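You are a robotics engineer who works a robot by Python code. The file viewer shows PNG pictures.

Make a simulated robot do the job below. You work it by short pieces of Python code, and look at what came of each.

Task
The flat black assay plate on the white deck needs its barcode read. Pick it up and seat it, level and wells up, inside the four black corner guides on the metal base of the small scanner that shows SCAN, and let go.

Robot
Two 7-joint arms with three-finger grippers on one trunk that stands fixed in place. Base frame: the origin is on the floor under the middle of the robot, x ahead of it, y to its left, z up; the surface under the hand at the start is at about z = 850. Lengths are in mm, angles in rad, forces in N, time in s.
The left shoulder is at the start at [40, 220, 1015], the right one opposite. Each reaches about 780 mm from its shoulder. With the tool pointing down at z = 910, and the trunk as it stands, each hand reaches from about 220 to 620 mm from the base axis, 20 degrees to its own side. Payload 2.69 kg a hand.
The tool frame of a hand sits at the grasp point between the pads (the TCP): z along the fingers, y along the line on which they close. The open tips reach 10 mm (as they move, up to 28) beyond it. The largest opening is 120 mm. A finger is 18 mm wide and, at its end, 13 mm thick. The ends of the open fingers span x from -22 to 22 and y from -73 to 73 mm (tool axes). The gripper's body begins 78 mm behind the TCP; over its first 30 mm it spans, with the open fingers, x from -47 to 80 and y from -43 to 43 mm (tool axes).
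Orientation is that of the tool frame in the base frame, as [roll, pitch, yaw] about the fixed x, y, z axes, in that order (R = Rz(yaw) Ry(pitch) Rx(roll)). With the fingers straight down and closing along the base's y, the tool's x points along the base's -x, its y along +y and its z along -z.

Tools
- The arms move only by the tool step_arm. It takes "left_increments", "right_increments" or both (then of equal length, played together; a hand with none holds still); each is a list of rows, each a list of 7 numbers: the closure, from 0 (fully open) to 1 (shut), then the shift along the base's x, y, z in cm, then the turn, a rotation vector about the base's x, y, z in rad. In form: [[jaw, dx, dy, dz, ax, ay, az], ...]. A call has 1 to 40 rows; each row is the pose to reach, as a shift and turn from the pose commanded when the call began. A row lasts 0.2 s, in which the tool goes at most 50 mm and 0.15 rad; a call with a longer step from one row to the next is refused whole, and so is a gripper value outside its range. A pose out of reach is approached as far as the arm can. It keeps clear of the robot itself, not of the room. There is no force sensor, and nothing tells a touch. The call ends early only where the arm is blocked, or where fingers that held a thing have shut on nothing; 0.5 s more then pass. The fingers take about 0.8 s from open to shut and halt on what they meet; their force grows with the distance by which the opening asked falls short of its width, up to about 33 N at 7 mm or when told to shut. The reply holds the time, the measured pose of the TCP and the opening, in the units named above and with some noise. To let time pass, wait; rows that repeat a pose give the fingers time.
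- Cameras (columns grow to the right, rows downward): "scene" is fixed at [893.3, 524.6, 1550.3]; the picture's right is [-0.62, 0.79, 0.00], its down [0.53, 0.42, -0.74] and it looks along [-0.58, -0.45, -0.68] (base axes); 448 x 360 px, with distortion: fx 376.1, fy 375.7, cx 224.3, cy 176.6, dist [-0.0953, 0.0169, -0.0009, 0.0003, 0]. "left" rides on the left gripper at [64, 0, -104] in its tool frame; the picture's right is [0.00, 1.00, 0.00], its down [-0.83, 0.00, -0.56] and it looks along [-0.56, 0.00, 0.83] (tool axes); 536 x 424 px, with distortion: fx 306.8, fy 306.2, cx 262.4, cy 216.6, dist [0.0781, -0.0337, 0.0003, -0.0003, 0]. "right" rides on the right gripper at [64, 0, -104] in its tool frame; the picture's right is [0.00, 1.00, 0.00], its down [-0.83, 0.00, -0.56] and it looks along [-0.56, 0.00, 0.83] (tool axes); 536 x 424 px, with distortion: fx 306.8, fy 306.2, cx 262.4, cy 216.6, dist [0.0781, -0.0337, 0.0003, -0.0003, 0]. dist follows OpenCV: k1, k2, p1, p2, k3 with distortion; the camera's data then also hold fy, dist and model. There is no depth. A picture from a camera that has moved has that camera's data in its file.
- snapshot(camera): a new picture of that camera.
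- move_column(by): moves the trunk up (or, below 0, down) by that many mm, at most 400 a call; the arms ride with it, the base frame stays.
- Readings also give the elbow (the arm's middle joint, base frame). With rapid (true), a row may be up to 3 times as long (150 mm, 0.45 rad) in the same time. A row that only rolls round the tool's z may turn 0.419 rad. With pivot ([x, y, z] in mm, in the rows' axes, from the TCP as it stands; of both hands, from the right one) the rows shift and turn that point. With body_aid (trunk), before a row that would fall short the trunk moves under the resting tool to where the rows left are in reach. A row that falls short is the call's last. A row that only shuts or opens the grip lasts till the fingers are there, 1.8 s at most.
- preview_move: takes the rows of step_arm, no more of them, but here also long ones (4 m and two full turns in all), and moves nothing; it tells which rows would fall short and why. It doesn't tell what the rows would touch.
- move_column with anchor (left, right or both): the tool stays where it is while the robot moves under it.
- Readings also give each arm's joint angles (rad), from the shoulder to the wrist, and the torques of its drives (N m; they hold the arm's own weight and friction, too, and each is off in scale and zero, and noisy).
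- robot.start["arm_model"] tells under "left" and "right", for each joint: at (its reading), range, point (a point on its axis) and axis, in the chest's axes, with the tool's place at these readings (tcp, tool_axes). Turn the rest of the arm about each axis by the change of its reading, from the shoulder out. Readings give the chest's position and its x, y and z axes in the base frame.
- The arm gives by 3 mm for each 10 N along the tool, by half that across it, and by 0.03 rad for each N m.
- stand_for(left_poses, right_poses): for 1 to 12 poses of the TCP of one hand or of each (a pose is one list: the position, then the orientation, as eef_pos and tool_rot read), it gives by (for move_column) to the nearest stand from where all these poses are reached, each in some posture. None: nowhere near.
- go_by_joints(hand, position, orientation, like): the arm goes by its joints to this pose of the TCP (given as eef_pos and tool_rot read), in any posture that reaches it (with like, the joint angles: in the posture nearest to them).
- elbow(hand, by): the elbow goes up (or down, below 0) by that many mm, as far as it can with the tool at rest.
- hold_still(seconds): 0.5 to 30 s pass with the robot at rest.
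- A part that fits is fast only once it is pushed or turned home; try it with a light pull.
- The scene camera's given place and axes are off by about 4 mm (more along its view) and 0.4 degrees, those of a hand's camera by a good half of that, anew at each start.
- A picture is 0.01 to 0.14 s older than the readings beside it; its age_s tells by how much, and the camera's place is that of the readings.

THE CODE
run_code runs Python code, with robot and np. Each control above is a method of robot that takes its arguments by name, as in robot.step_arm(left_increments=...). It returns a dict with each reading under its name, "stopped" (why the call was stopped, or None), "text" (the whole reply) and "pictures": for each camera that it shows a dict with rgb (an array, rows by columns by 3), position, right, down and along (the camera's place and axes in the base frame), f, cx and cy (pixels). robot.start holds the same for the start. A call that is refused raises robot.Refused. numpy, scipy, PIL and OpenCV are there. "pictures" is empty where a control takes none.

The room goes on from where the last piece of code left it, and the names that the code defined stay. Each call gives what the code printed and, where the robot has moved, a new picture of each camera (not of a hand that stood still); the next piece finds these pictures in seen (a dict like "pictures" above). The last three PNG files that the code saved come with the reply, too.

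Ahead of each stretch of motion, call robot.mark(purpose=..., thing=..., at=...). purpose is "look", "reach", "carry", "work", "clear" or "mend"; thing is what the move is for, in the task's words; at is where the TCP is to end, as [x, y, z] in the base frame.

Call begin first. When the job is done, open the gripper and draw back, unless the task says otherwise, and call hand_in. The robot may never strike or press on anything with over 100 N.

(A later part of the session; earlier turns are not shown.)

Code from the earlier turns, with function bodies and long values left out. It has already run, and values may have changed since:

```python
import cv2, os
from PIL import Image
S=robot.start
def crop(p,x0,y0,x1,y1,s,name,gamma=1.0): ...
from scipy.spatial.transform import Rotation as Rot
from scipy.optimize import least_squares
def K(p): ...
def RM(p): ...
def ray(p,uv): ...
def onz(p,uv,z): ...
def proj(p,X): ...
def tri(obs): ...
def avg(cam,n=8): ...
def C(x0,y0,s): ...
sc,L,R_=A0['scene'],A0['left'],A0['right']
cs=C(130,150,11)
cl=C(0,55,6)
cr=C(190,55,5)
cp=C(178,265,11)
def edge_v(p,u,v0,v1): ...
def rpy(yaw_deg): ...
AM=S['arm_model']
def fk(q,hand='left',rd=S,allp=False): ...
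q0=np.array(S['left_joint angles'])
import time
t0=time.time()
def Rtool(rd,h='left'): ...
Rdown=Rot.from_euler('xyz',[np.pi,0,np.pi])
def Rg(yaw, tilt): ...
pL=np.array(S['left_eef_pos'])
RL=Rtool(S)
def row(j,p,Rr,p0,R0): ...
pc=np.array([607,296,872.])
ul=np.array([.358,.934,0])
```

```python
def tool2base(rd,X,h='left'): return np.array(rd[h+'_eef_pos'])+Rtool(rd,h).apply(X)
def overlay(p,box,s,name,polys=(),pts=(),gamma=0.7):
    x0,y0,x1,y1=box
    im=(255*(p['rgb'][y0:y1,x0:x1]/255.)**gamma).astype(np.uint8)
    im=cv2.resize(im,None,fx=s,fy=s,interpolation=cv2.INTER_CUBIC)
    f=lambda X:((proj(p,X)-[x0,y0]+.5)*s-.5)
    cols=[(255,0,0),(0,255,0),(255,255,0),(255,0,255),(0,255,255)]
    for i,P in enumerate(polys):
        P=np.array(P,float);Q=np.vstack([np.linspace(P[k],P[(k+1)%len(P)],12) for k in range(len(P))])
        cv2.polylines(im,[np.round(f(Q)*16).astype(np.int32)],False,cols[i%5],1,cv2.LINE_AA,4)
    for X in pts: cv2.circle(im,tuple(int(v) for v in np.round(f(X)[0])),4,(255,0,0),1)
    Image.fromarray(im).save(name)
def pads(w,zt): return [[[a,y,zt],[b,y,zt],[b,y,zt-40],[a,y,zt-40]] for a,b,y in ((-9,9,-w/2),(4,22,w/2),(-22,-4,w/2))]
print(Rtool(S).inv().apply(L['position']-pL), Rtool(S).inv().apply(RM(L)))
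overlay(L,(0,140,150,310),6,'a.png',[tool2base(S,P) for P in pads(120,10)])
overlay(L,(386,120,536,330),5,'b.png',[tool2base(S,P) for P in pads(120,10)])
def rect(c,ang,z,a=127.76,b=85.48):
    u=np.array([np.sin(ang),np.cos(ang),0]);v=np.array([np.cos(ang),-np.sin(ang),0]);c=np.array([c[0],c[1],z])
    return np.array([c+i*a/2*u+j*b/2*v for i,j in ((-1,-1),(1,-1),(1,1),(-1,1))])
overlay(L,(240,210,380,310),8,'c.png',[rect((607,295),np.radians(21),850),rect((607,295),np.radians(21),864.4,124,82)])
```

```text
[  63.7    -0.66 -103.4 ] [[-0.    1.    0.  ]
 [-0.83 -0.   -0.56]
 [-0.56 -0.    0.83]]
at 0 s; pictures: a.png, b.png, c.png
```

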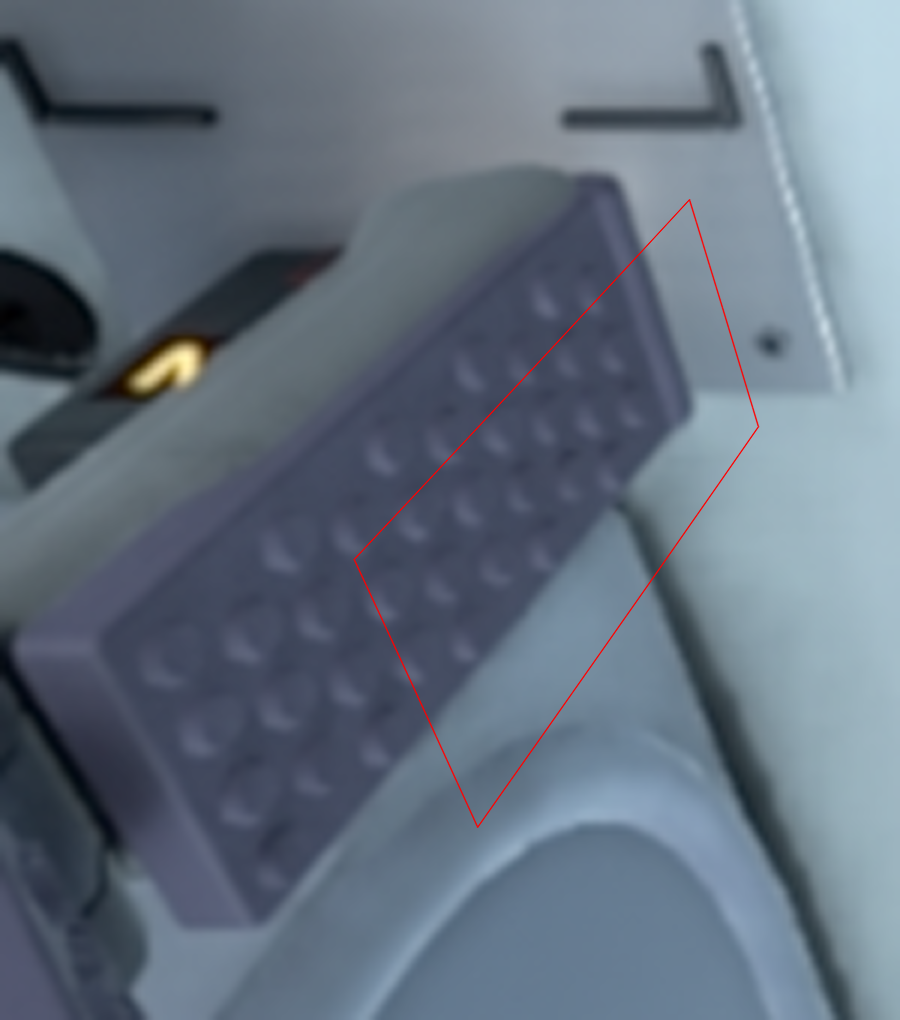

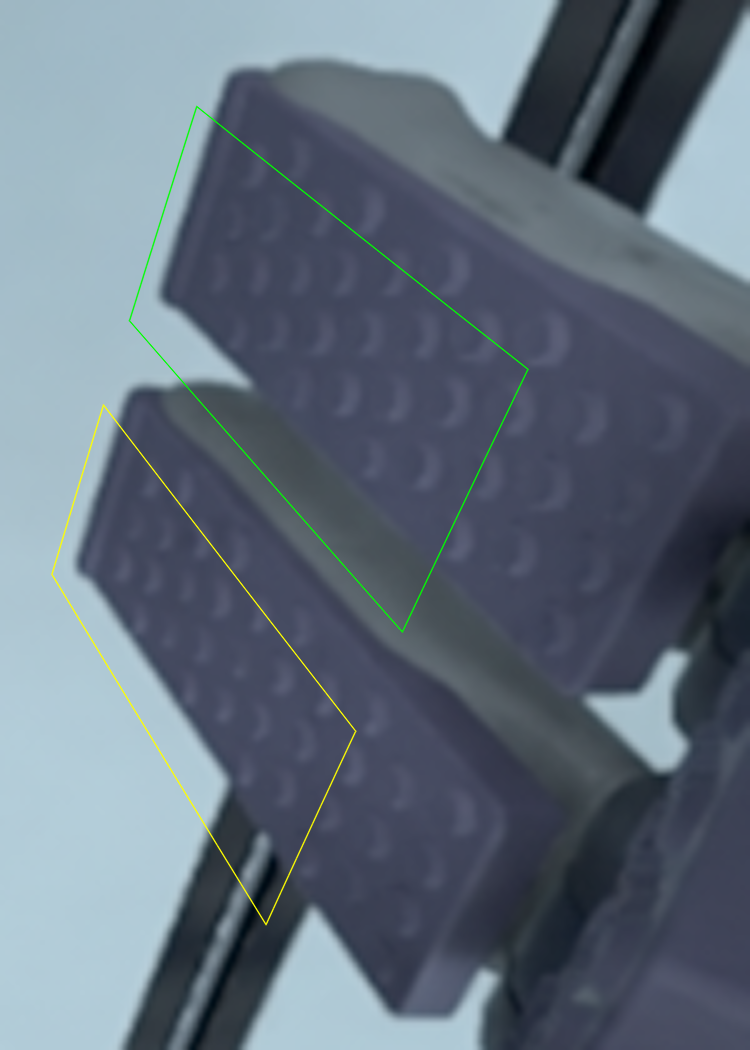

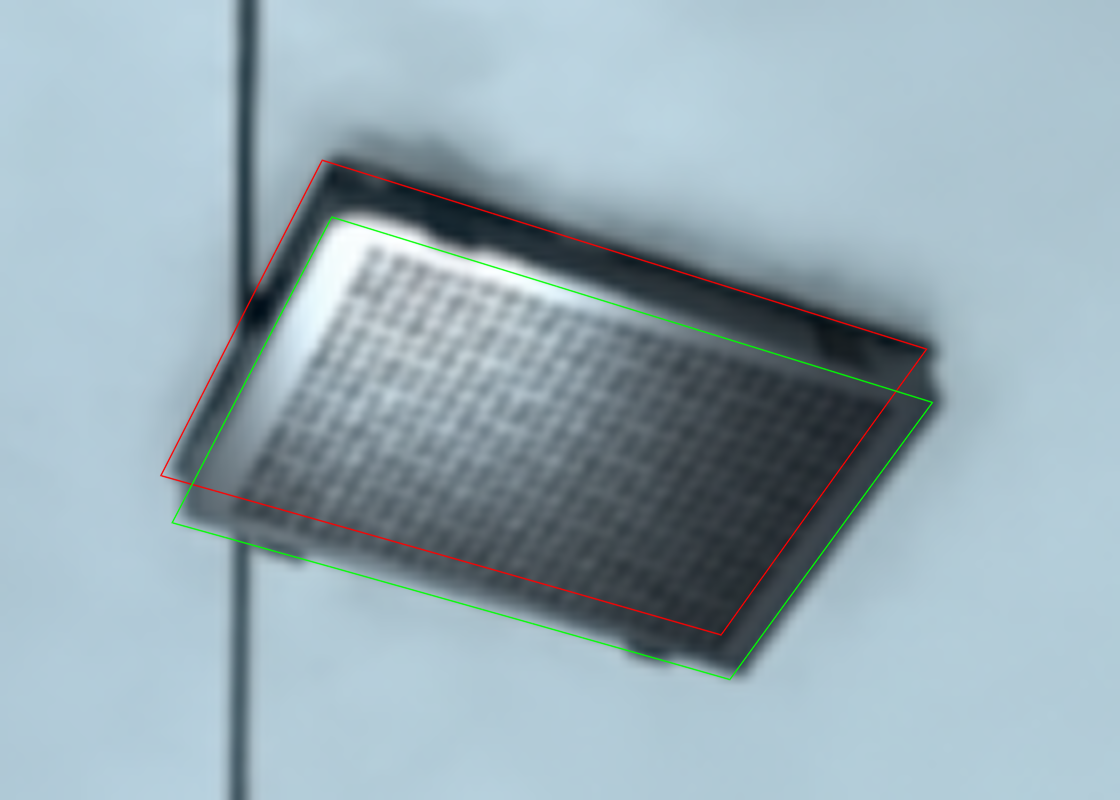

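```python
from scipy.spatial.transform import Slerp
def ease(n): t=np.arange(1,n+1)/n; return t*t*(3-2*t)
pc=np.array([607,297,872.])
pre=pc-50*ul+[0,0,55]; Rpre=Rg(69,12)
print(pre,np.linalg.norm(pre-220.4*Rpre.as_matrix()[:,2]-[39.6,220,1015.1]))
cmdP=np.array([337.4,225.7,1116.0]); cmdR=Rdown
sl=Slerp([0,1],Rot.concatenate([cmdR,Rpre]))
rowsL=[row(0.16*e,cmdP+(pre-cmdP)*e,sl(e),cmdP,cmdR) for e in ease(14)]
rowsR=[[0,0,-20.7*e,0,0,0,0] for e in ease(14)]
pv=robot.preview_move(left_increments=rowsL,right_increments=rowsR)['text'];print(pv)
if pv.startswith('every'):
    robot.mark(purpose='reach',thing='black assay plate',at=pre.tolist())
    r1=robot.step_arm(left_increments=rowsL,right_increments=rowsR);print(r1['text'])
    cmdP=pre.copy();cmdR=Rpre
```

```text
[589.1 250.3 927. ] 548.2520106824624
every row is in reach
time: 3.3
left_eef_pos: [587.8, 249.6, 928.3]
left_tool_rot: [3.139, 0.209, -1.94]
left_grip_width: 101.6
left_joint angles: [2.363, 0.223, 0.909, 0.644, -1.096, -1.587, 1.487]
left_joint torques: [17.36, 0.86, 2.75, -4.01, -0.37, -0.03, -0.07]
left_elbow: [311.3, 265.0, 1118.4]
right_eef_pos: [339.3, -250.5, 1085.8]
right_tool_rot: [3.141, 0.001, 3.14]
right_grip_width: 119.9
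right_joint angles: [2.841, 0.855, 1.386, 1.662, 2.229, 2.004, -2.243]
right_joint torques: [11.26, -6.31, 3.43, -2.38, 0.02, 0.04, 0.06]
right_elbow: [176.7, -423.8, 1174.4]
left joints allow a turn about the tool's z of: [4.538, -1.571]
right joints allow a turn about the tool's z of: [5.236, -0.698]
trunk travel left (down, up): [-382.0, 56.0]
chest position: [21.1, -0.3, 1021.9]
chest axes: [[0.9333, 0.0, -0.359], [0.0, 1.0, 0.0001], [0.359, -0.0001, 0.9333]]
at 3 s; pictures: scene, right, left
```

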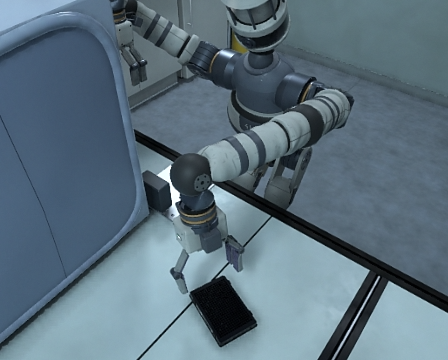

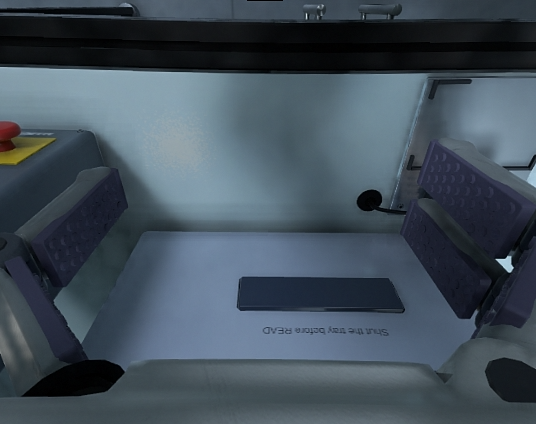

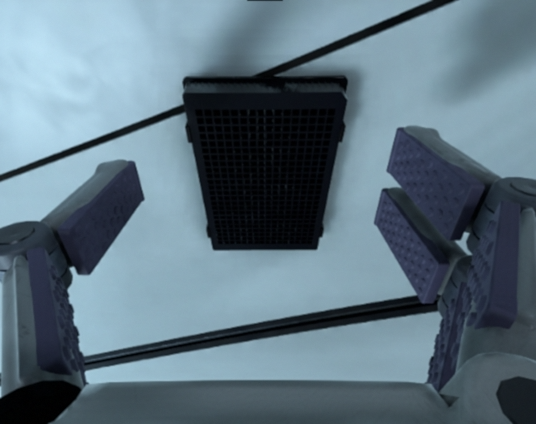

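```python
A1={c:avg(c) for c in ('scene','left','right')}
L1=A1['left'];print(L1['position'],RM(L1), Rtool(r1).inv().apply(L1['position']-r1['left_eef_pos']))
print(fk(r1['left_joint angles'],rd=r1))
crop(L1,165,60,365,260,6,'a.png',0.5)
crop(L1,50,110,500,310,3,'b.png',0.7)
crop(A1['scene'],155,200,275,355,7,'c.png',0.7)
```

```text
[ 558.6  170.2 1017.1] [[-0.93  0.36  0.  ]
 [ 0.25  0.65  0.72]
 [ 0.26  0.67 -0.7 ]] [  64.32   -1.15 -104.42]
(array([588.98, 250.24, 928.01]), array([[-0.35, -0.93,  0.07],
       [-0.91,  0.36,  0.2 ],
       [-0.21,  0.  , -0.98]]))
at 3 s; pictures: a.png, b.png, c.png
```

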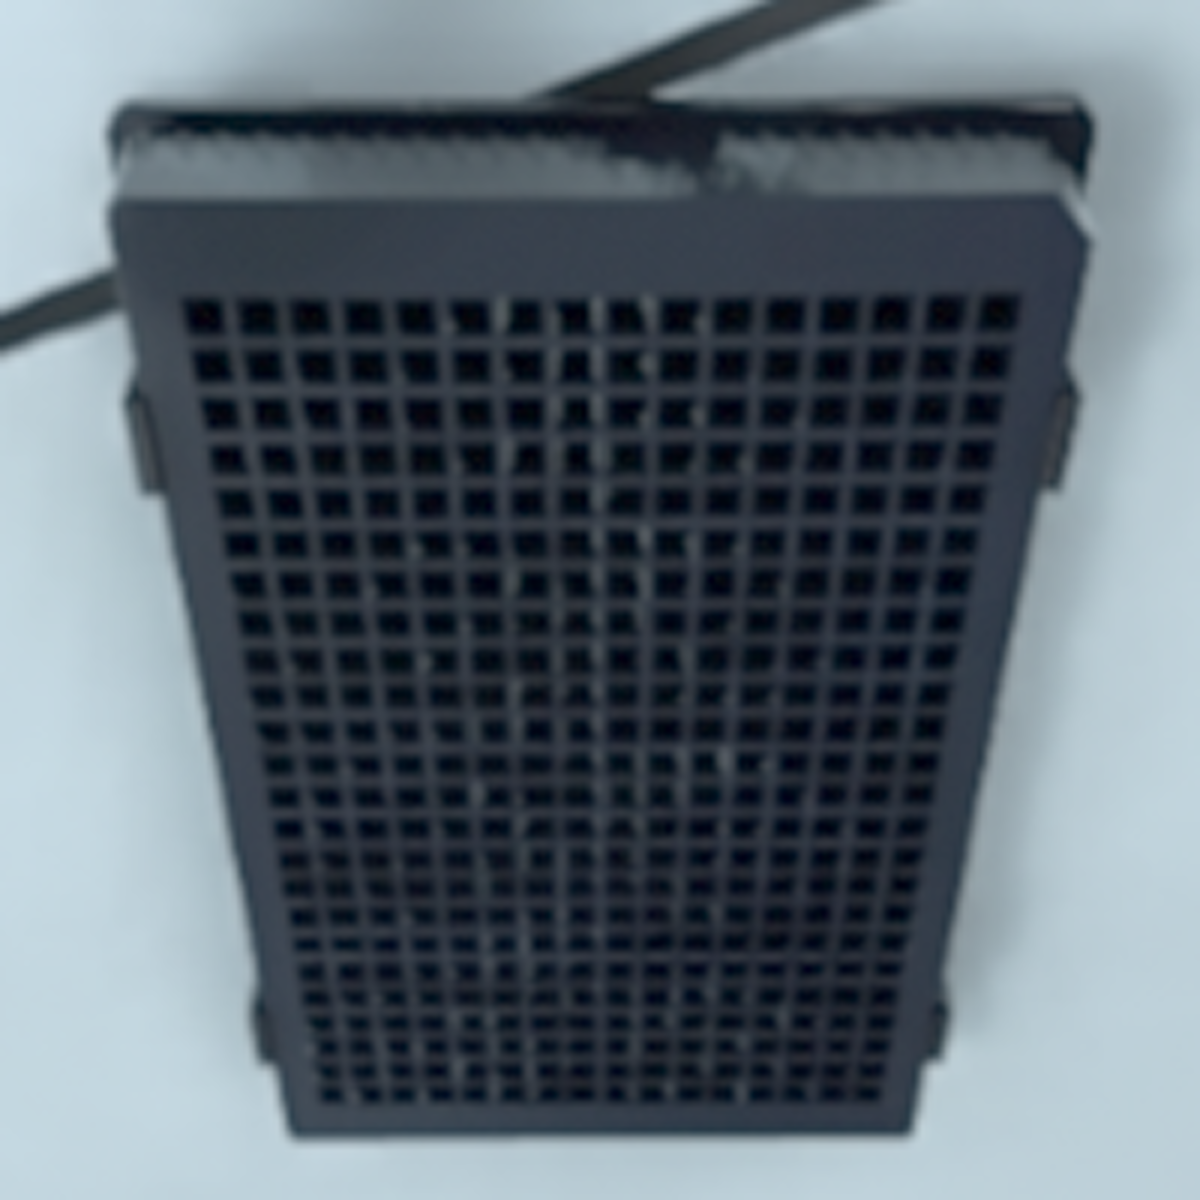

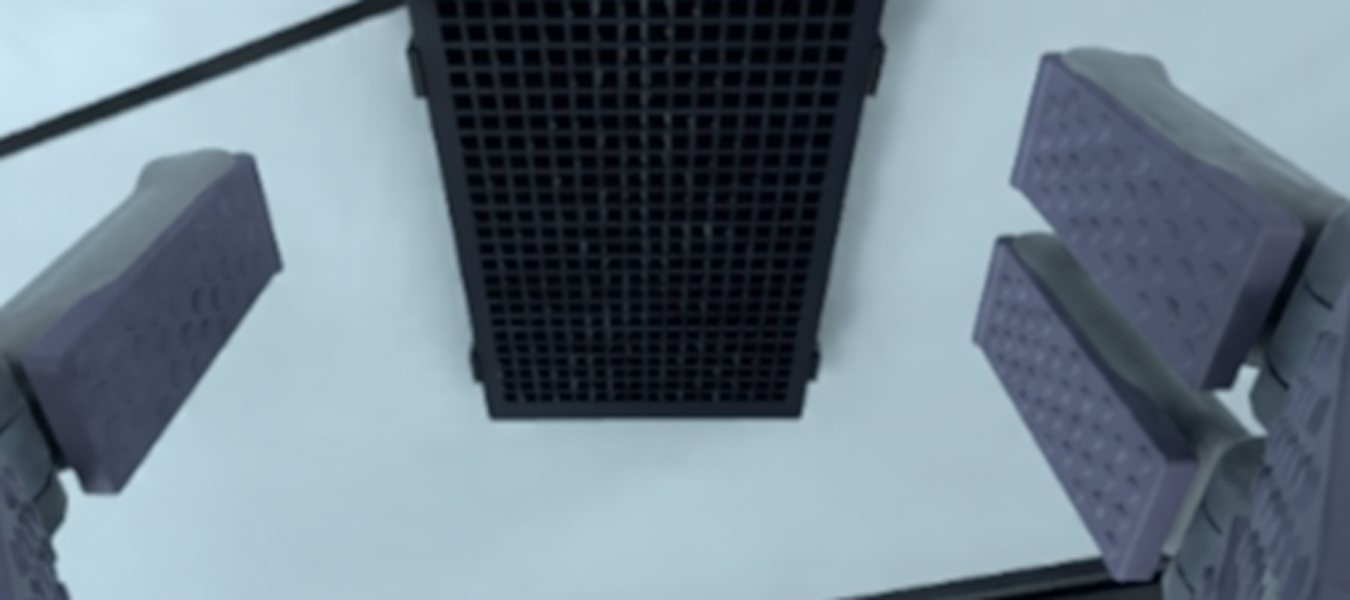

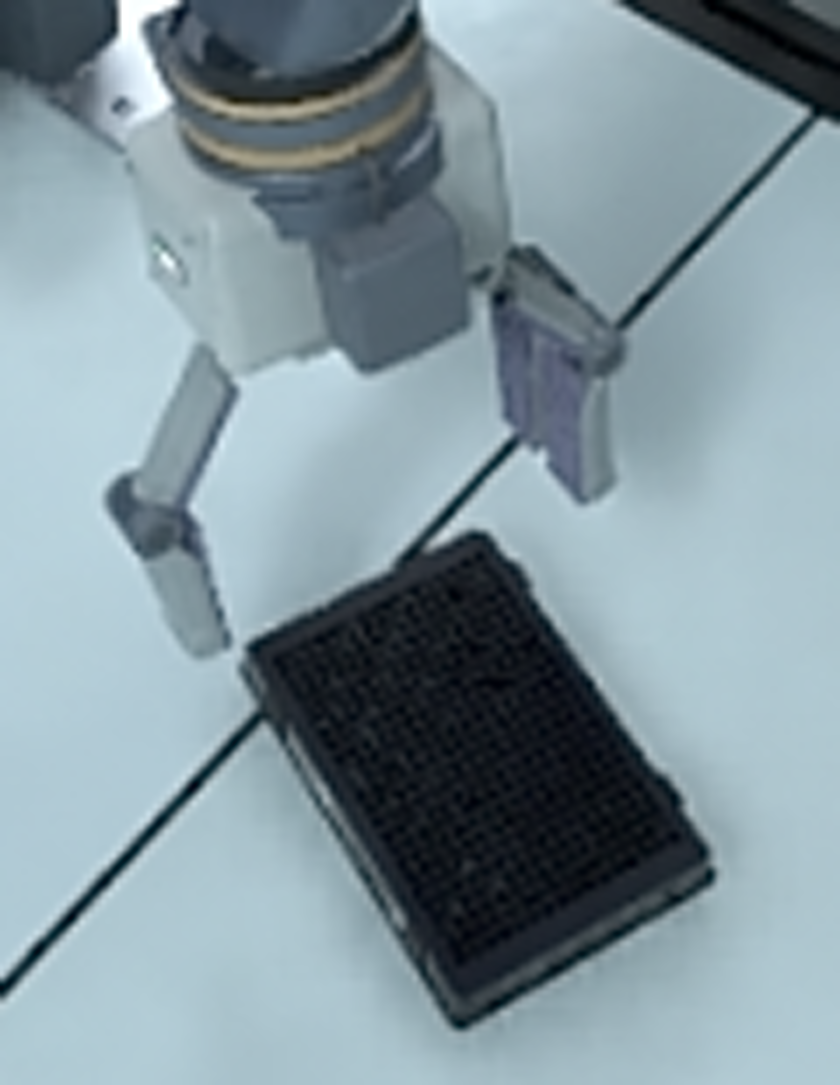

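```python
from scipy import ndimage as ndi
def pnp(p,obj,uv,rv=None,tv=None):
    if rv is None: ok,rv,tv=cv2.solvePnP(np.array(obj,float),np.array(uv,float),K(p),np.array(p['dist']))
    else: ok,rv,tv=cv2.solvePnP(np.array(obj,float),np.array(uv,float),K(p),np.array(p['dist']),rv.copy(),tv.copy(),True)
    return rv,tv
def pj(p,X,rv,tv): return cv2.projectPoints(np.array(X,float).reshape(-1,3),rv,tv,K(p),np.array(p['dist']))[0][:,0]
# plate frame: X short axis (+ = away from robot), Y long axis, Z up, origin at centre of the top face
def gridfit(p,rv,tv,it=4):
    g=np.sqrt(p['rgb'].astype(float).mean(2))
    for _ in range(it):
        O=[];U=[]
        for bx in np.arange(-27,28,9.):
            for by in np.arange(-45,46,9.):
                a=np.arange(-9,9,.25)+.125; X,Y=np.meshgrid(a+bx,a+by)
                w=np.outer(np.cos(a*np.pi/18)**2,np.cos(a*np.pi/18)**2)
                uv=pj(p,np.stack([X,Y,0*X],-1),rv,tv)
                if uv.min()<2 or uv[:,1].max()>375: continue
                I=ndi.map_coordinates(g,[uv[:,1],uv[:,0]],order=1).reshape(X.shape); I=(I-(I*w).sum()/w.sum())*w
                k=2*np.pi/4.5
                dx=np.angle((I*np.exp(1j*k*X)).sum())/k; dy=np.angle((I*np.exp(1j*k*Y)).sum())/k
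                O.append([bx,by,0]);U.append(pj(p,[bx+dx,by+dy,0],rv,tv)[0])
        O=np.array(O);U=np.array(U);rv,tv=pnp(p,O,U,rv,tv)
    return rv,tv,O,U,np.sqrt(((pj(p,O,rv,tv)-U)**2).mean())
c1=C(165,60,6)
W4=[[33.75,-51.75,0],[-33.75,-51.75,0],[33.75,51.75,0],[-33.75,51.75,0]]
rv,tv=pnp(L1,W4,[c1(203,316),c1(998,313),c1(331,1094),c1(868,1092)])
def show(p,rv,tv):
    Rb=RM(p).T@cv2.Rodrigues(rv)[0]; cb=p['position']+RM(p).T@tv.ravel(); print(cb,Rot.from_matrix(Rb).as_euler('xyz',degrees=True)); return cb,Rb
show(L1,rv,tv)
G1=gridfit(L1,rv,tv);cb,Rb=show(L1,*G1[:2]);print(G1[4])
def onplate(p,G,uv,z=0):
    Rm=cv2.Rodrigues(G[0])[0]; n=cv2.undistortPoints(np.array([[uv]],float),K(p),np.array(p['dist']))[0,0]
    o=-Rm.T@G[1].ravel(); d=Rm.T@[n[0],n[1],1]; return o+d*(z-o[2])/d[2]
for uv in [(108,200),(1091,240),(1055,195),(290,1136),(914,1134)]: print('top',onplate(L1,G1,c1(*uv)))
for z in (-10,-12,-14.4): print(z,[onplate(L1,G1,c1(*uv),z) for uv in [(108,130),(1093,125),(120,101),(1082,95)]])
for z in (0,-2,-4): print('tab',z,[onplate(L1,G1,c1(*uv),z) for uv in [(125,405),(143,494),(1080,400),(1062,490),(258,1061),(944,1058)]])
def init(p,cb,Rb): return cv2.Rodrigues(RM(p)@Rb)[0],(RM(p)@(cb-p['position'])).reshape(3,1)
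crop(L,250,220,370,305,10,'a.png',0.7)
crop(A1['right'],350,60,536,230,6,'b.png',0.7)
```

```text
[603.35 289.9  868.75] [  0.17   0.1  -21.03]
[603.44 290.33 868.27] [  0.48  -0.   -21.03]
0.12951267497374297
top [ 40.07 -61.66   0.  ]
top [-40.51 -57.94   0.  ]
top [-36.86 -61.7    0.  ]
top [39.98 59.89  0.  ]
top [-40.55  60.04   0.  ]
-10 [array([ 41.49, -63.17, -10.  ]), array([-41.49, -63.16, -10.  ]), array([ 40.03, -65.52, -10.  ]), array([-40.09, -65.59, -10.  ])]
-12 [array([ 42.  , -62.37, -12.  ]), array([-42.03, -62.36, -12.  ]), array([ 40.52, -64.75, -12.  ]), array([-40.61, -64.82, -12.  ])]
-14.4 [array([ 42.6 , -61.42, -14.4 ]), array([-42.67, -61.4 , -14.4 ]), array([ 41.1 , -63.83, -14.4 ]), array([-41.23, -63.9 , -14.4 ])]
tab 0 [array([ 42.15, -43.55,   0.  ]), array([ 42.19, -34.61,  -0.  ]), array([-42.4 , -43.56,   0.  ]), array([-42.49, -34.55,   0.  ]), array([42.19, 45.13,  0.  ]), array([-42.44,  45.13,   0.  ])]
tab -2 [array([ 42.7 , -42.43,  -2.  ]), array([ 42.74, -33.38,  -2.  ]), array([-42.98, -42.45,  -2.  ]), array([-43.07, -33.32,  -2.  ]), array([42.73, 47.42, -2.  ]), array([-43.02,  47.43,  -2.  ])]
tab -4 [array([ 43.24, -41.32,  -4.  ]), array([ 43.29, -32.15,  -4.  ]), array([-43.56, -41.34,  -4.  ]), array([-43.66, -32.09,  -4.  ]), array([43.28, 49.72, -4.  ]), array([-43.61,  49.73,  -4.  ])]
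at 3 s; pictures: a.png, b.png
```

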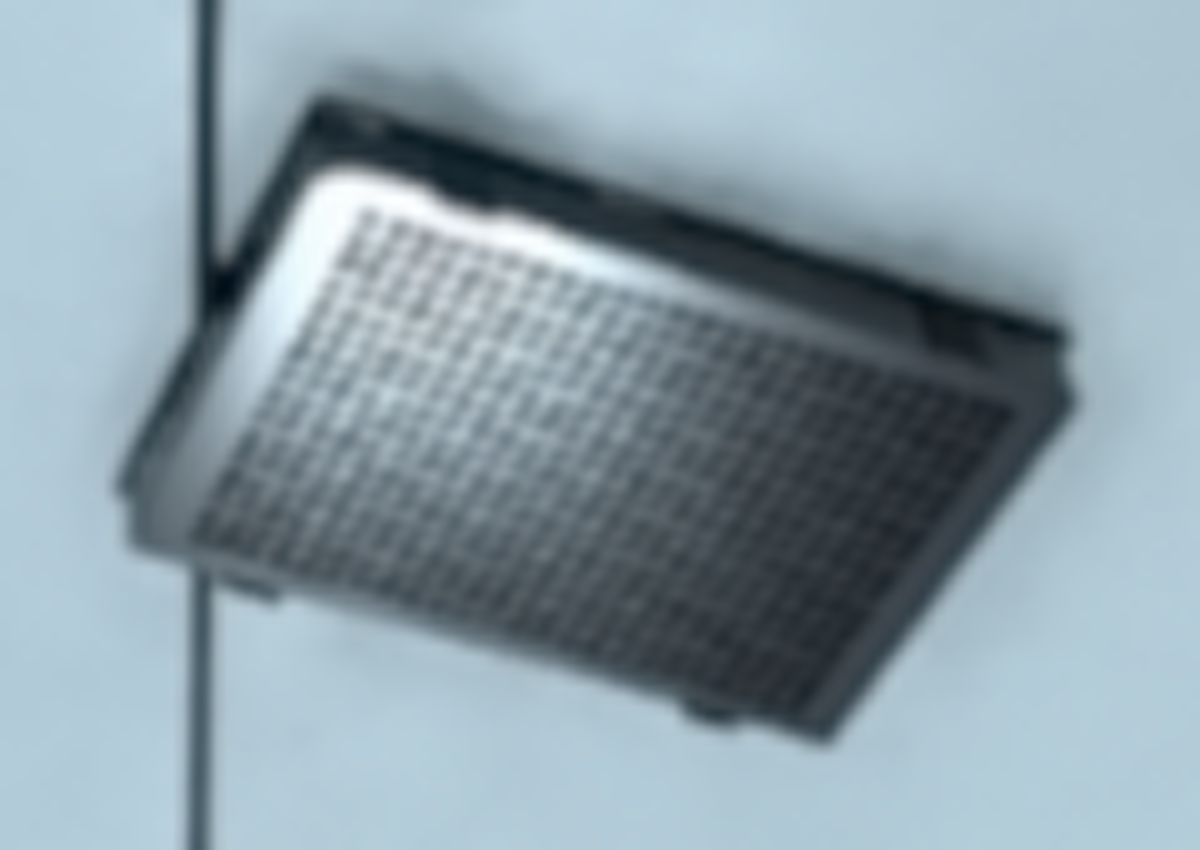

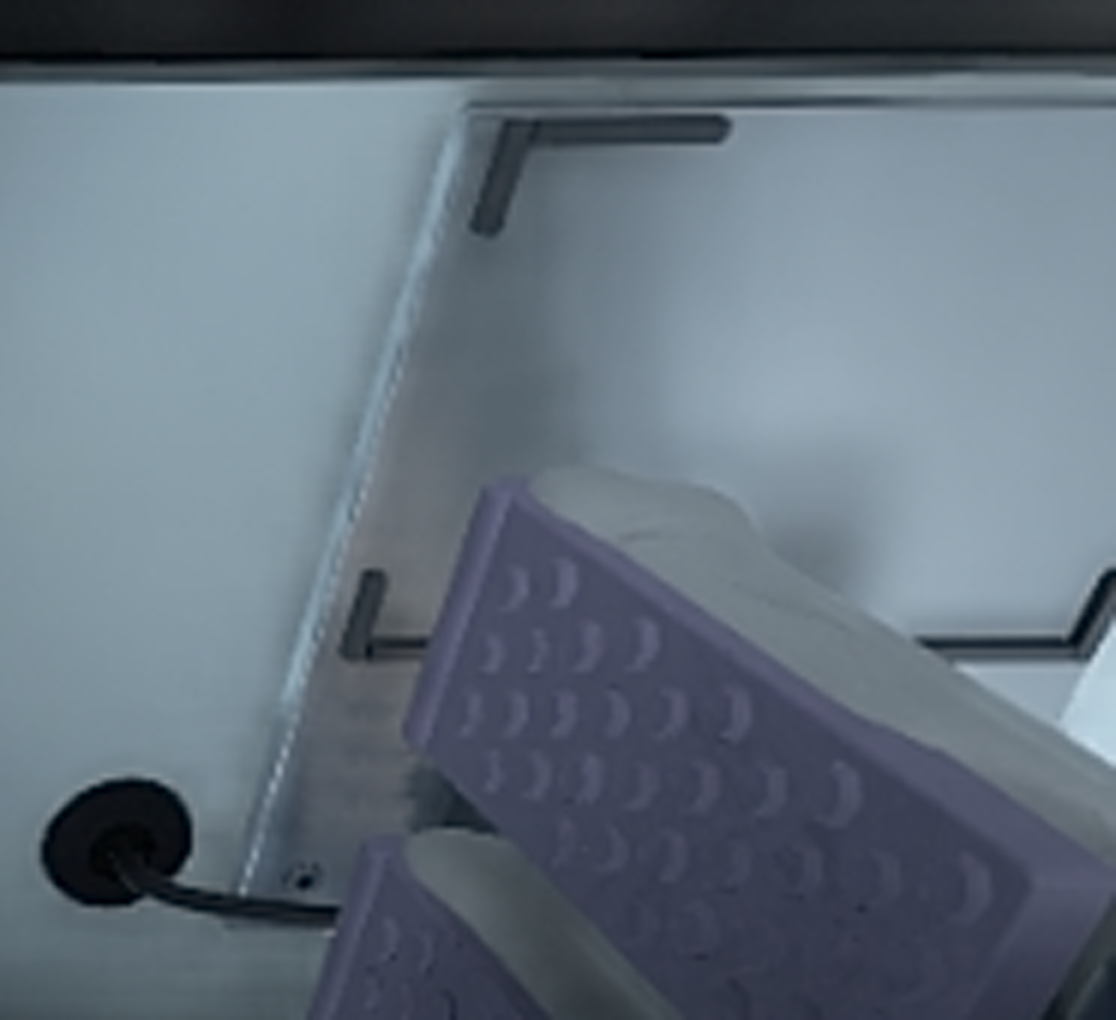

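```python
R1=A1['right']; c0=C(250,220,10); cr1=C(350,60,6); cf1=C(50,110,3); cs1=C(155,200,7); cfa=C(0,140,6); cfb=C(386,120,5)
def corr(p,d,e=np.zeros(6)):
    q=dict(p);Rm=RM(p); q['position']=p['position']+Rm.T@d[:3]+e[:3]
    R2=Rot.from_rotvec(np.radians(d[3:6]+e[3:])).as_matrix()@Rm; q['right'],q['down'],q['along']=R2; return q
views={'L0':(L,'l'),'L1':(L1,'l'),'R0':(R_,'r'),'R1':(R1,'r'),'S':(sc,'s')}
free={'screw':[('S',cs(467,717)),('L0',cl(771,852)),('R0',cr(721,749))],
'screw2':[('R0',cr(238,748)),('R1',cr1(304,878))],
'basecorner':[('S',cs(468,780)),('L0',cl(842,901)),('R0',cr(760,794))],
'gFL':[('S',cs(648,581)),('L0',cl(730,628)),('R0',cr(779,561)),('R1',cr1(1080,648))],
'gFLend':[('S',cs(545,520)),('L0',cl(568,628)),('R0',cr(643,562))],
'gNLend':[('S',cs(868,400)),('L0',cl(613,222)),('R0',cr(845,212))],
'gNL':[('L0',cl(585,132)),('R0',cr(857,132))],
'gFR':[('L0',cl(45,622)),('R0',cr(207,559)),('R1',cr1(354,648))],
'gNR':[('R0',cr(184,130)),('R1',cr1(520,131))],
'gNRend':[('R0',cr(340,131)),('R1',cr1(718,128))],
'gNRend2':[('R0',cr(187,207)),('R1',cr1(485,226))],
'scan1':[('S',cs(428,362)),('R0',cr(692,852))],'scan3':[('S',cs(190,222)),('R0',cr(322,852))]}
# plate points (origin: centre of the bottom)
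H=14.35
plobs=[('L1',[40.1,-61.2,H],c1(108,200)),('L1',[40.1,61.2,H],c1(290,1136)),('L1',[-40.1,61.2,H],c1(914,1134)),
('L1',[42.74,-63.88,0],c1(102,101)),('L1',[-42.74,-63.88,0],c1(1099,95)),
('L0',[40.1,-61.2,H],c0(124,545)),('L0',[40.1,61.2,H],c0(829,747)),('L0',[-40.1,61.2,H],c0(1081,402)),('L0',[-42.74,63.88,0],c0(1076,328)),('L0',[-42.74,-63.88,0],c0(318,90)),('L0',[42.74,-63.88,0],c0(110,492)),
('S',[40.1,-61.2,H],cp(137,300)),('S',[-40.1,61.2,H],cp(864,627)),('S',[42.74,63.88,0],cp(467,910)),('S',[-42.74,63.88,0],cp(877,665)),('S',[42.74,-63.88,0],cp(117,338))]
fn=list(free);vn=list(views)
fingL=[cfa(620,176),cfa(694,415),cfb(228,70),cfb(159,297),cfb(127,388),cfb(76,568)]
def unpack(x):
    d={'l':x[:6],'r':x[6:12],'s':x[12:18]}; e=x[18:18+6*len(vn)].reshape(-1,6); k=18+6*len(vn)
    V={n:corr(views[n][0],d[views[n][1]],e[i]) for i,n in enumerate(vn)}
    return d,e,V,x[k:k+4],x[k+4:k+6],x[k+6:].reshape(-1,3)
def res(x):
    d,e,V,pl,gb,F=unpack(x);r=[]
    r+=[d['l']/[2,2,4,.25,.25,.25],d['r']/[2,2,4,.25,.25,.25],d['s']/[4,4,7,.4,.4,.4],(e/[.5,.5,.5,.06,.06,.06]).ravel(),gb/1.0]
    Rp=Rot.from_euler('z',pl[3],degrees=True)
    for i,n in enumerate(fn):
        for v,uv in free[n]: r.append((proj(V[v],F[i])[0]-uv)/.4)
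    for v,X,uv in plobs: r.append((proj(V[v],pl[:3]+Rp.apply(X))[0]-uv)/.5)
    r.append((proj(V['L1'],pl[:3]+Rp.apply(G1[2]+[0,gb[0],H+gb[1]]))-G1[3]).ravel()/.5)
    return np.concatenate(r)
x0=np.concatenate([np.zeros(18+6*len(vn)),[606,295,850,-21],[0,0],np.ravel([tri([(views[v][0],uv) for v,uv in free[n]])[0] for n in fn])])
sol=least_squares(res,x0);d,e,V,pl,gb,F=unpack(sol.x);print(sol.cost,d,e,pl,gb,sep='\n')
sd=np.sqrt(np.diag(np.linalg.inv(sol.jac.T@sol.jac)));print(sd[:6],sd[48:52])
for n,f in zip(fn,F):print(n,f)
camT={**L,'position':np.array([64,0,-104.]),'right':np.array([0,1.,0]),'down':np.array([-.8311,0,-.5561]),'along':np.array([-.5561,0,.8311])}
def ony(p,uv,y): o,dd=ray(p,uv);return o+dd*(y-o[1])/dd[1]
ct=corr(camT,d['l'])
print([ony(ct,uv,y) for uv,y in zip(fingL,[-60,-60,60,60,60,60])])
fing1=[cf1(254,154),cf1(284,268),cf1(1043,55),cf1(1011,183),cf1(997,238),cf1(973,340)]
print([ony(ct,uv,y*101.6/120) for uv,y in zip(fing1,[-60,-60,60,60,60,60])])
```

```text
21.02193473367596
{'l': array([ 0.8 ,  1.7 ,  7.74, -0.29,  0.07,  0.03]), 'r': array([-1.97,  0.79,  1.08,  0.1 ,  0.04,  0.26]), 's': array([ 0.21, -0.16,  1.44,  0.03, -0.22, -0.08])}
[[ 0.01 -0.07  0.05  0.    0.    0.01]
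 [-0.05  0.19 -0.06 -0.02 -0.   -0.  ]
 [ 0.5  -0.06  0.09  0.04  0.01 -0.  ]
 [-0.45 -0.06 -0.08 -0.04 -0.    0.02]
 [-0.01 -0.   -0.    0.   -0.   -0.  ]]
[605.01 296.28 848.39 -21.04]
[-0.15  0.76]
[1.13 1.41 1.86 0.11 0.15 0.15] [0.95 1.07 2.11 0.18]
screw [484.27  46.85 855.57]
screw2 [484.02 -76.22 856.32]
basecorner [497.73  59.02 855.04]
gFL [430.59  52.62 858.17]
gFLend [430.73  20.86 858.66]
gNLend [353.36  53.03 858.61]
gNL [338.68  52.55 858.4 ]
gFR [430.9  -81.17 857.68]
gNR [338.81 -80.83 858.06]
gNRend [338.54 -49.8  858.7 ]
gNRend2 [353.51 -81.25 857.23]
scan1 [460.92  23.04 933.52]
scan3 [461.4  -52.6  933.57]
[array([  7.78, -60.  ,  10.67]), array([ -9.92, -60.  ,  10.36]), array([21.75, 60.  ,  9.73]), array([ 4.33, 60.  ,  9.21]), array([-3.95, 60.  ,  9.65]), array([-21.3 ,  60.  ,   8.88])]
[array([  7.95, -50.8 ,  18.05]), array([ -9.89, -50.8 ,  18.37]), array([21.73, 50.8 , 16.56]), array([ 4.56, 50.8 , 16.38]), array([-3.85, 50.8 , 16.44]), array([-20.94,  50.8 ,  16.03])]
at 3 s; pictures: none, as the robot has not moved
```

```python
fingX=np.array([[9,-60,10],[-9,-60,10],[22,60,10],[4,60,10],[-4,60,10],[-22,60,10.]])
def res2(x):
    return np.concatenate([res(x),(proj(corr(camT,x[:6]),fingX)-np.array(fingL)).ravel()/1.5])
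sol=least_squares(res2,sol.x);d,e,V,pl,gb,F=unpack(sol.x);print(sol.cost,d['l'],pl,gb)
for n,f in zip(fn,F):print(n,f)
def tcp_from_cam(p):
    Rt=RM(p).T@RM(camT); return p['position']-Rt@camT['position'],Rot.from_matrix(Rt)
tp,tR=tcp_from_cam(L1);print(tp,cmdP,np.degrees((tR*cmdR.inv()).as_rotvec()))
ul=Rot.from_euler('z',pl[3],degrees=True).apply([0,1,0])
g=pl[:3]-10*ul+[0,0,29.5]; Rgr=Rg(90+pl[3],10); print(g,np.linalg.norm(g-220.4*Rgr.as_matrix()[:,2]-[39.8,220,1014.7]))
def line(j0,j1,P,Rr,n):
    sl=Slerp([0,1],Rot.concatenate([cmdR,Rr])); return [row(j0+(j1-j0)*e_,cmdP+(P-cmdP)*e_,sl(e_),cmdP,cmdR) for e_ in ease(n)]
gc=g-(tp-cmdP)
rows=line(.16,.16,gc,Rgr,7)
pv=robot.preview_move(left_increments=rows)['text'];print(pv)
if pv.startswith('every') and np.linalg.norm(tp-cmdP)<3:
    robot.mark(purpose='reach',thing='black assay plate',at=g.tolist())
    r2=robot.step_arm(left_increments=rows);print(r2['text']);cmdP=gc.copy();cmdR=Rgr
    L2=avg('left');tp,tR=tcp_from_cam(L2);print(tp,g,np.degrees((tR*cmdR.inv()).as_rotvec()))
    overlay(corr(L2,d['l']),(0,0,536,330),2,'a.png',[rect(pl,np.radians(-pl[3]),pl[2]),rect(pl,np.radians(-pl[3]),pl[2]+H,122.4,80.2)],gamma=.6)
```

```text
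21.953823578643572 [ 0.48  1.33  7.49 -0.27  0.1  -0.05] [605.15 295.75 848.33 -21.12] [-0.16  0.77]
screw [483.93  46.31 855.39]
screw2 [483.56 -76.77 856.19]
basecorner [497.4   58.48 854.87]
gFL [430.23  52.14 857.95]
gFLend [430.35  20.37 858.46]
gNLend [352.99  52.62 858.32]
gNL [338.3   52.16 858.09]
gFR [430.42 -81.69 857.53]
gNR [338.34 -81.31 857.98]
gNRend [338.09 -50.27 858.6 ]
gNRend2 [353.04 -81.73 857.14]
scan1 [460.55  22.55 933.37]
scan3 [460.96 -53.1  933.49]
[588.94 248.75 928.67] [589.1 250.3 927. ] [ 0.04  0.13 -0.26]
[601.54 286.42 877.83] 554.6373407961445
every row is in reach
time: 5.1
left_eef_pos: [603.0, 289.0, 876.9]
left_tool_rot: [-3.141, 0.174, -1.94]
left_grip_width: 101.6
left_joint angles: [2.236, 0.253, 0.888, 0.515, -1.079, -1.511, 1.361]
left_joint torques: [17.26, -0.03, 2.46, -4.11, -0.16, -0.08, -0.17]
left_elbow: [319.8, 274.8, 1084.0]
right_eef_pos: [339.3, -250.1, 1085.8]
right_tool_rot: [-3.141, 0.001, 3.14]
right_grip_width: 119.9
right_joint angles: [2.841, 0.855, 1.386, 1.662, 2.229, 2.004, -2.241]
right_joint torques: [10.66, -6.08, 3.55, -2.3, 0.04, 0.02, 0.03]
right_elbow: [176.7, -423.8, 1174.4]
left joints allow a turn about the tool's z of: [4.363, -1.571]
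trunk travel left (down, up): [-382.0, 56.0]
chest position: [21.1, -0.2, 1021.9]
chest axes: [[0.9333, 0.0, -0.3591], [0.0, 1.0, 0.0], [0.3591, 0.0, 0.9333]]
[603.19 289.45 876.24] [601.54 286.42 877.83] [-0.12 -0.02 -0.18]
at 5 s; pictures: scene, left, a.png
```

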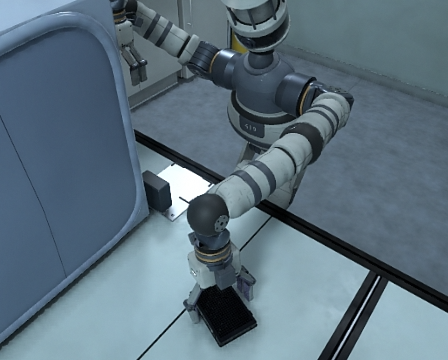

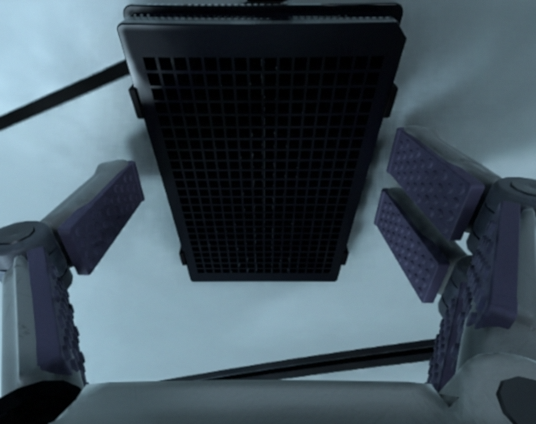

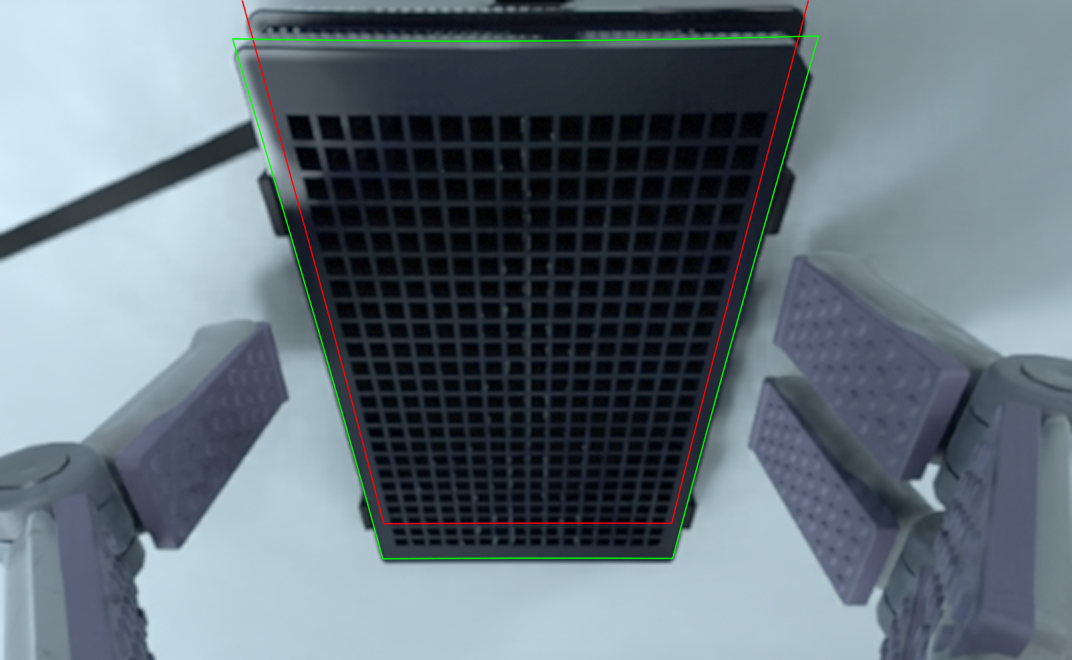

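```python
Rp=Rot.from_euler('z',pl[3],degrees=True)
L2c=corr(L2,d['l'])
G2=gridfit(L2,*init(L2c,pl[:3]+[0,0,H],Rp.as_matrix()));print(G2[4]);show(L2c,*G2[:2]);show(corr(L1,d['l']),*G1[:2])
ct=corr(camT,d['l']);cbt,Rbt=show(ct,*G2[:2])
for X in ([22,40,23.5],[4,40,23.5],[-4,40,23.5],[-22,40,23.5],[9,-40,23.5],[-9,-40,23.5]): print(X,Rbt.T@(X-cbt)+[0,0,H])
crop(L2,105,0,425,130,4,'a.png',.5)
```

```text
0.10684432605241409
[605.57 297.08 863.16] [ -0.01  -0.03 -21.15]
[605.3  295.61 863.39] [  0.21  -0.03 -21.13]
[-5.61  0.57 14.26] [170.1   -0.06 -90.14]
[22, 40, 23.5] [-39.49 -25.5    0.47]
[4, 40, 23.5] [-39.44  -7.77   3.57]
[-4, 40, 23.5] [-39.42   0.11   4.94]
[-22, 40, 23.5] [-39.38  17.84   8.04]
[9, -40, 23.5] [ 40.55 -12.9    2.76]
[-9, -40, 23.5] [40.59  4.83  5.86]
at 5 s; pictures: a.png
```

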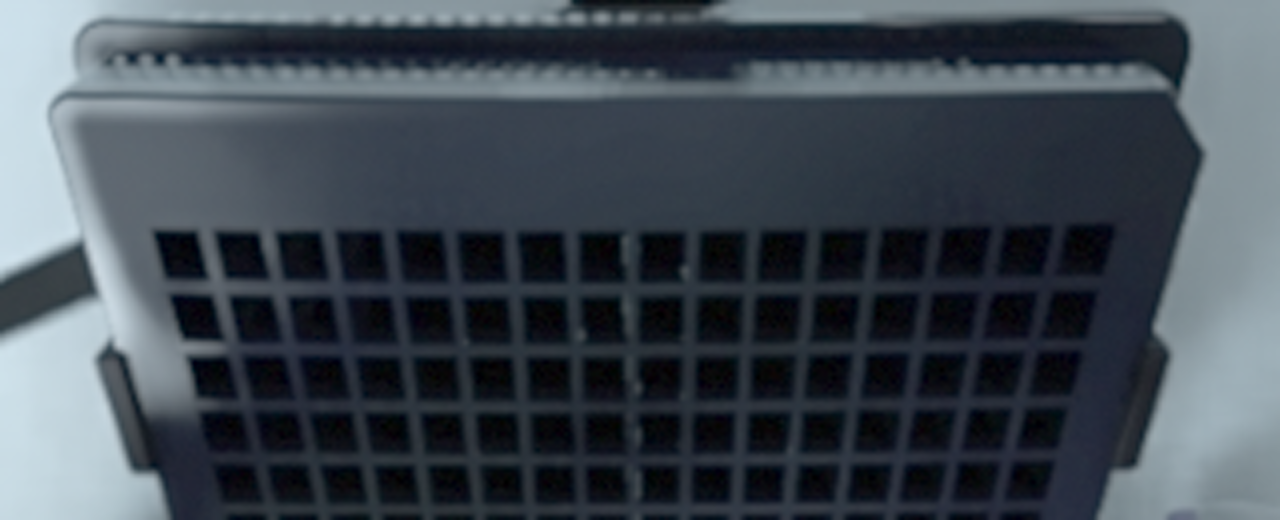

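```python
robot.mark(purpose='reach',thing='black assay plate',at=(tp+[0,0,1.5]).tolist())
r3=robot.step_arm(left_increments=[[.22,0,0,.15,0,0,0],[.28,0,0,.15,0,0,0],[.41,0,0,.15,0,0,0]]);print(r3['text'])
cmdP=cmdP+[0,0,1.5]
L3=avg('left');tp,tR=tcp_from_cam(L3);print(tp,cmdP,np.degrees((tR*cmdR.inv()).as_rotvec()))
G3=gridfit(L3,*G2[:2]);print(G3[4]);show(corr(L3,d['l']),*G3[:2]);cbt,Rbt=show(ct,*G3[:2])
crop(L3,70,0,470,320,3,'a.png',.55)
```

```text
time: 6.2
left_eef_pos: [602.7, 287.3, 878.8]
left_tool_rot: [-3.141, 0.174, -1.94]
left_grip_width: 82.0
left_joint angles: [2.243, 0.255, 0.888, 0.525, -1.079, -1.513, 1.367]
left_joint torques: [16.45, 0.11, 2.31, -3.74, -0.18, -0.19, -0.11]
left_elbow: [316.6, 274.2, 1083.7]
right_eef_pos: [339.3, -250.1, 1085.7]
right_tool_rot: [-3.141, 0.001, 3.14]
right_grip_width: 119.9
right_joint angles: [2.841, 0.855, 1.386, 1.662, 2.229, 2.004, -2.241]
right_joint torques: [10.61, -5.17, 3.63, -2.22, 0.05, -0.01, 0.01]
right_elbow: [176.7, -423.8, 1174.4]
left joints allow a turn about the tool's z of: [4.363, -1.571]
trunk travel left (down, up): [-382.0, 56.0]
chest position: [21.1, -0.3, 1021.9]
chest axes: [[0.9333, 0.0, -0.359], [0.0, 1.0, 0.0001], [0.359, -0.0001, 0.9333]]
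[602.42 288.8  878.47] [601.7  287.97 877.67] [ 0.    0.04 -0.28]
0.10876235588104703
[606.11 297.72 863.29] [  0.05   0.05 -20.76]
[-6.87 -0.19 16.62] [170.07  -0.12 -90.63]
at 6 s; pictures: scene, left, a.png
```

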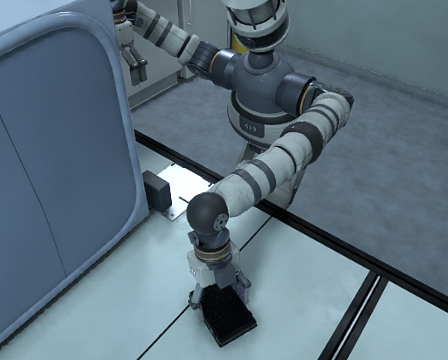

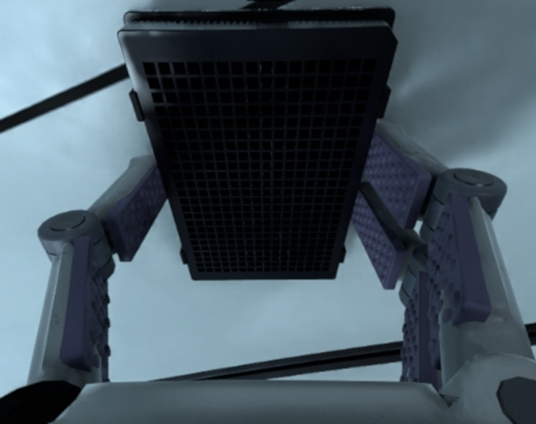

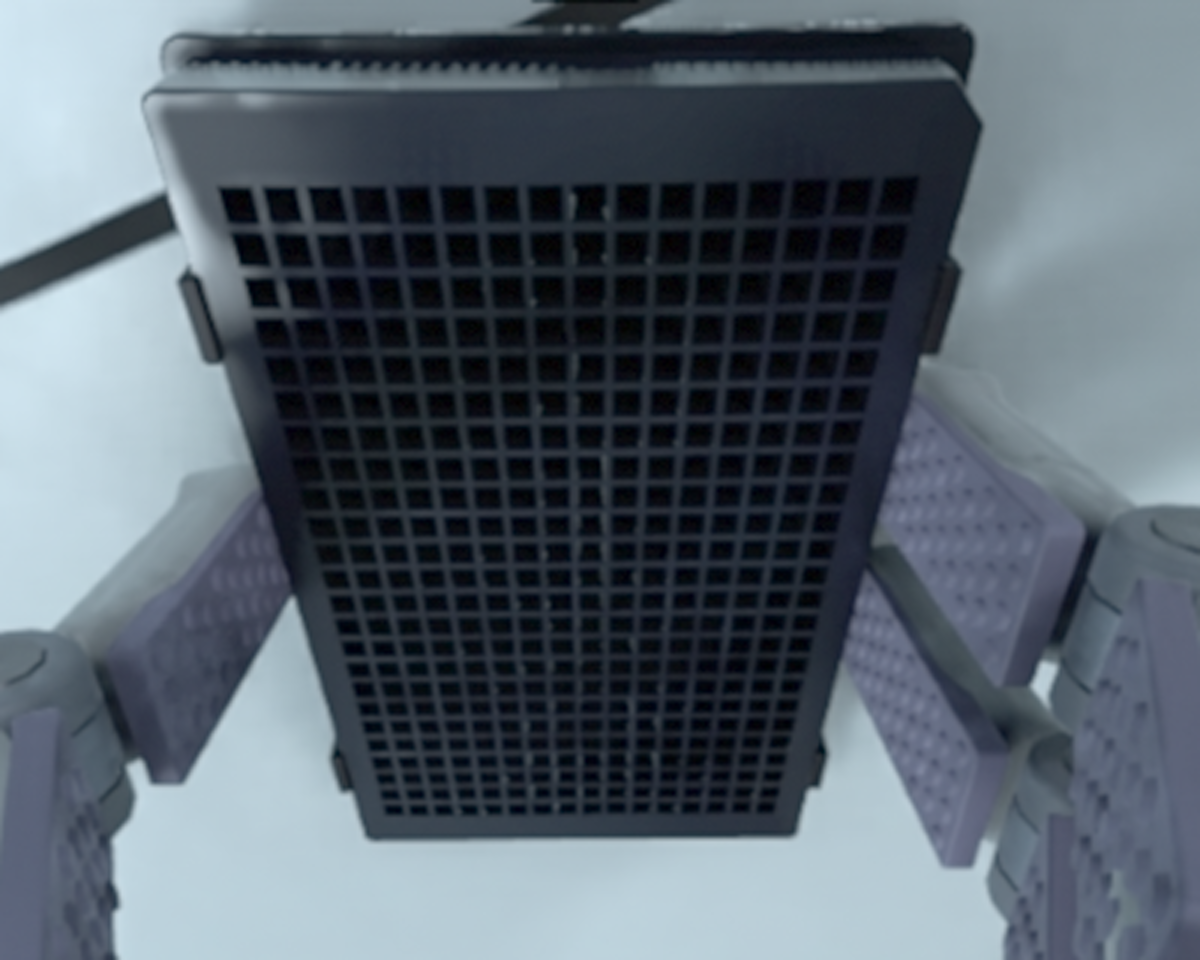

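```python
from scipy.special import comb
Wp=np.array([358,-24.,913]);RW=Rg(89.5,10)
ctrl=np.array([cmdP,[594,282,950],[390,280,925],[350,180,920],Wp])
bez=lambda t:sum(comb(4,i)*t**i*(1-t)**(4-i)*ctrl[i] for i in range(5))
sl=Slerp([0,1],Rot.concatenate([cmdR,RW]))
ts=ease(20);path=np.array([bez(t) for t in ts]);print(path)
rows=[row(.41,P,sl(min(1,t*t*(3-2*t))),cmdP,cmdR) for P,t in zip(path,ts)]
pv=robot.preview_move(left_increments=rows)['text'];print(pv)
if pv.startswith('every'):
    robot.mark(purpose='carry',thing='black assay plate',at=Wp.tolist())
    r4=robot.step_arm(left_increments=rows);print(r4['text']);cmdP=Wp.copy();cmdR=RW
    L4=avg('left');tp,tR=tcp_from_cam(L4);print(tp,cmdP,np.degrees((tR*cmdR.inv()).as_rotvec()))
    G4=gridfit(L4,*G3[:2]);print(G4[4]);show(corr(L4,d['l']),*G4[:2]);cbt,Rbt=show(ct,*G4[:2])
    overlay(corr(L4,d['l']),(0,0,536,390),2,'a.png',[rect((384.3,-14.7),0,858,133.7,92)],pts=F,gamma=.55)
```

```text
[[601.42 287.8  879.73]
 [599.95 287.31 885.32]
 [595.8  286.52 893.19]
 [587.32 285.3  901.95]
 [573.35 283.32 910.32]
 [553.58 280.02 917.34]
 [528.76 274.61 922.45]
 [500.47 266.2  925.48]
 [470.87 253.89 926.63]
 [442.23 237.   926.29]
 [416.58 215.15 924.95]
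 [395.35 188.44 923.07]
 [379.22 157.51 921.03]
 [368.16 123.59 919.07]
 [361.52  88.41 917.33]
 [358.25  54.15 915.86]
 [357.22  23.28 914.67]
 [357.34  -1.64 913.78]
 [357.78 -18.12 913.2 ]
 [358.   -24.   913.  ]]
every row is in reach
time: 10.3
left_eef_pos: [355.7, -2.7, 912.9]
left_tool_rot: [-3.137, 0.177, -1.583]
left_grip_width: 70.5
left_joint angles: [2.698, 0.01, 1.101, 1.628, -0.826, -1.368, 2.841]
left_joint torques: [10.48, 4.95, 4.39, -4.49, -0.07, -0.23, -0.13]
left_elbow: [260.6, 197.2, 1205.7]
right_eef_pos: [339.5, -249.5, 1086.2]
right_tool_rot: [-3.141, 0.001, 3.14]
right_grip_width: 119.9
right_joint angles: [2.84, 0.855, 1.384, 1.662, 2.229, 2.002, -2.243]
right_joint torques: [10.43, -4.58, 3.49, -2.12, 0.02, -0.06, 0.05]
right_elbow: [173.0, -424.3, 1177.6]
left joints allow a turn about the tool's z of: [6.109, -0.349]
trunk travel left (down, up): [-382.0, 56.0]
chest position: [20.7, 0.1, 1022.5]
chest axes: [[0.9339, -0.0001, -0.3574], [0.0, 1.0, -0.0003], [0.3574, 0.0003, 0.9339]]
stopped in row 19 (left hand): the held thing left the tool; the commanded pose is now the measured one
[356.07  -3.69 912.14] [358. -24. 913.] [-0.04 -0.13 -0.61]
2.825569776325714
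[356.35   2.34 900.6 ] [-1.76 -1.13  0.07]
[-3.94 -0.14 12.41] [168.28   0.78 -91.34]
at 10 s; pictures: scene, left, a.png
```

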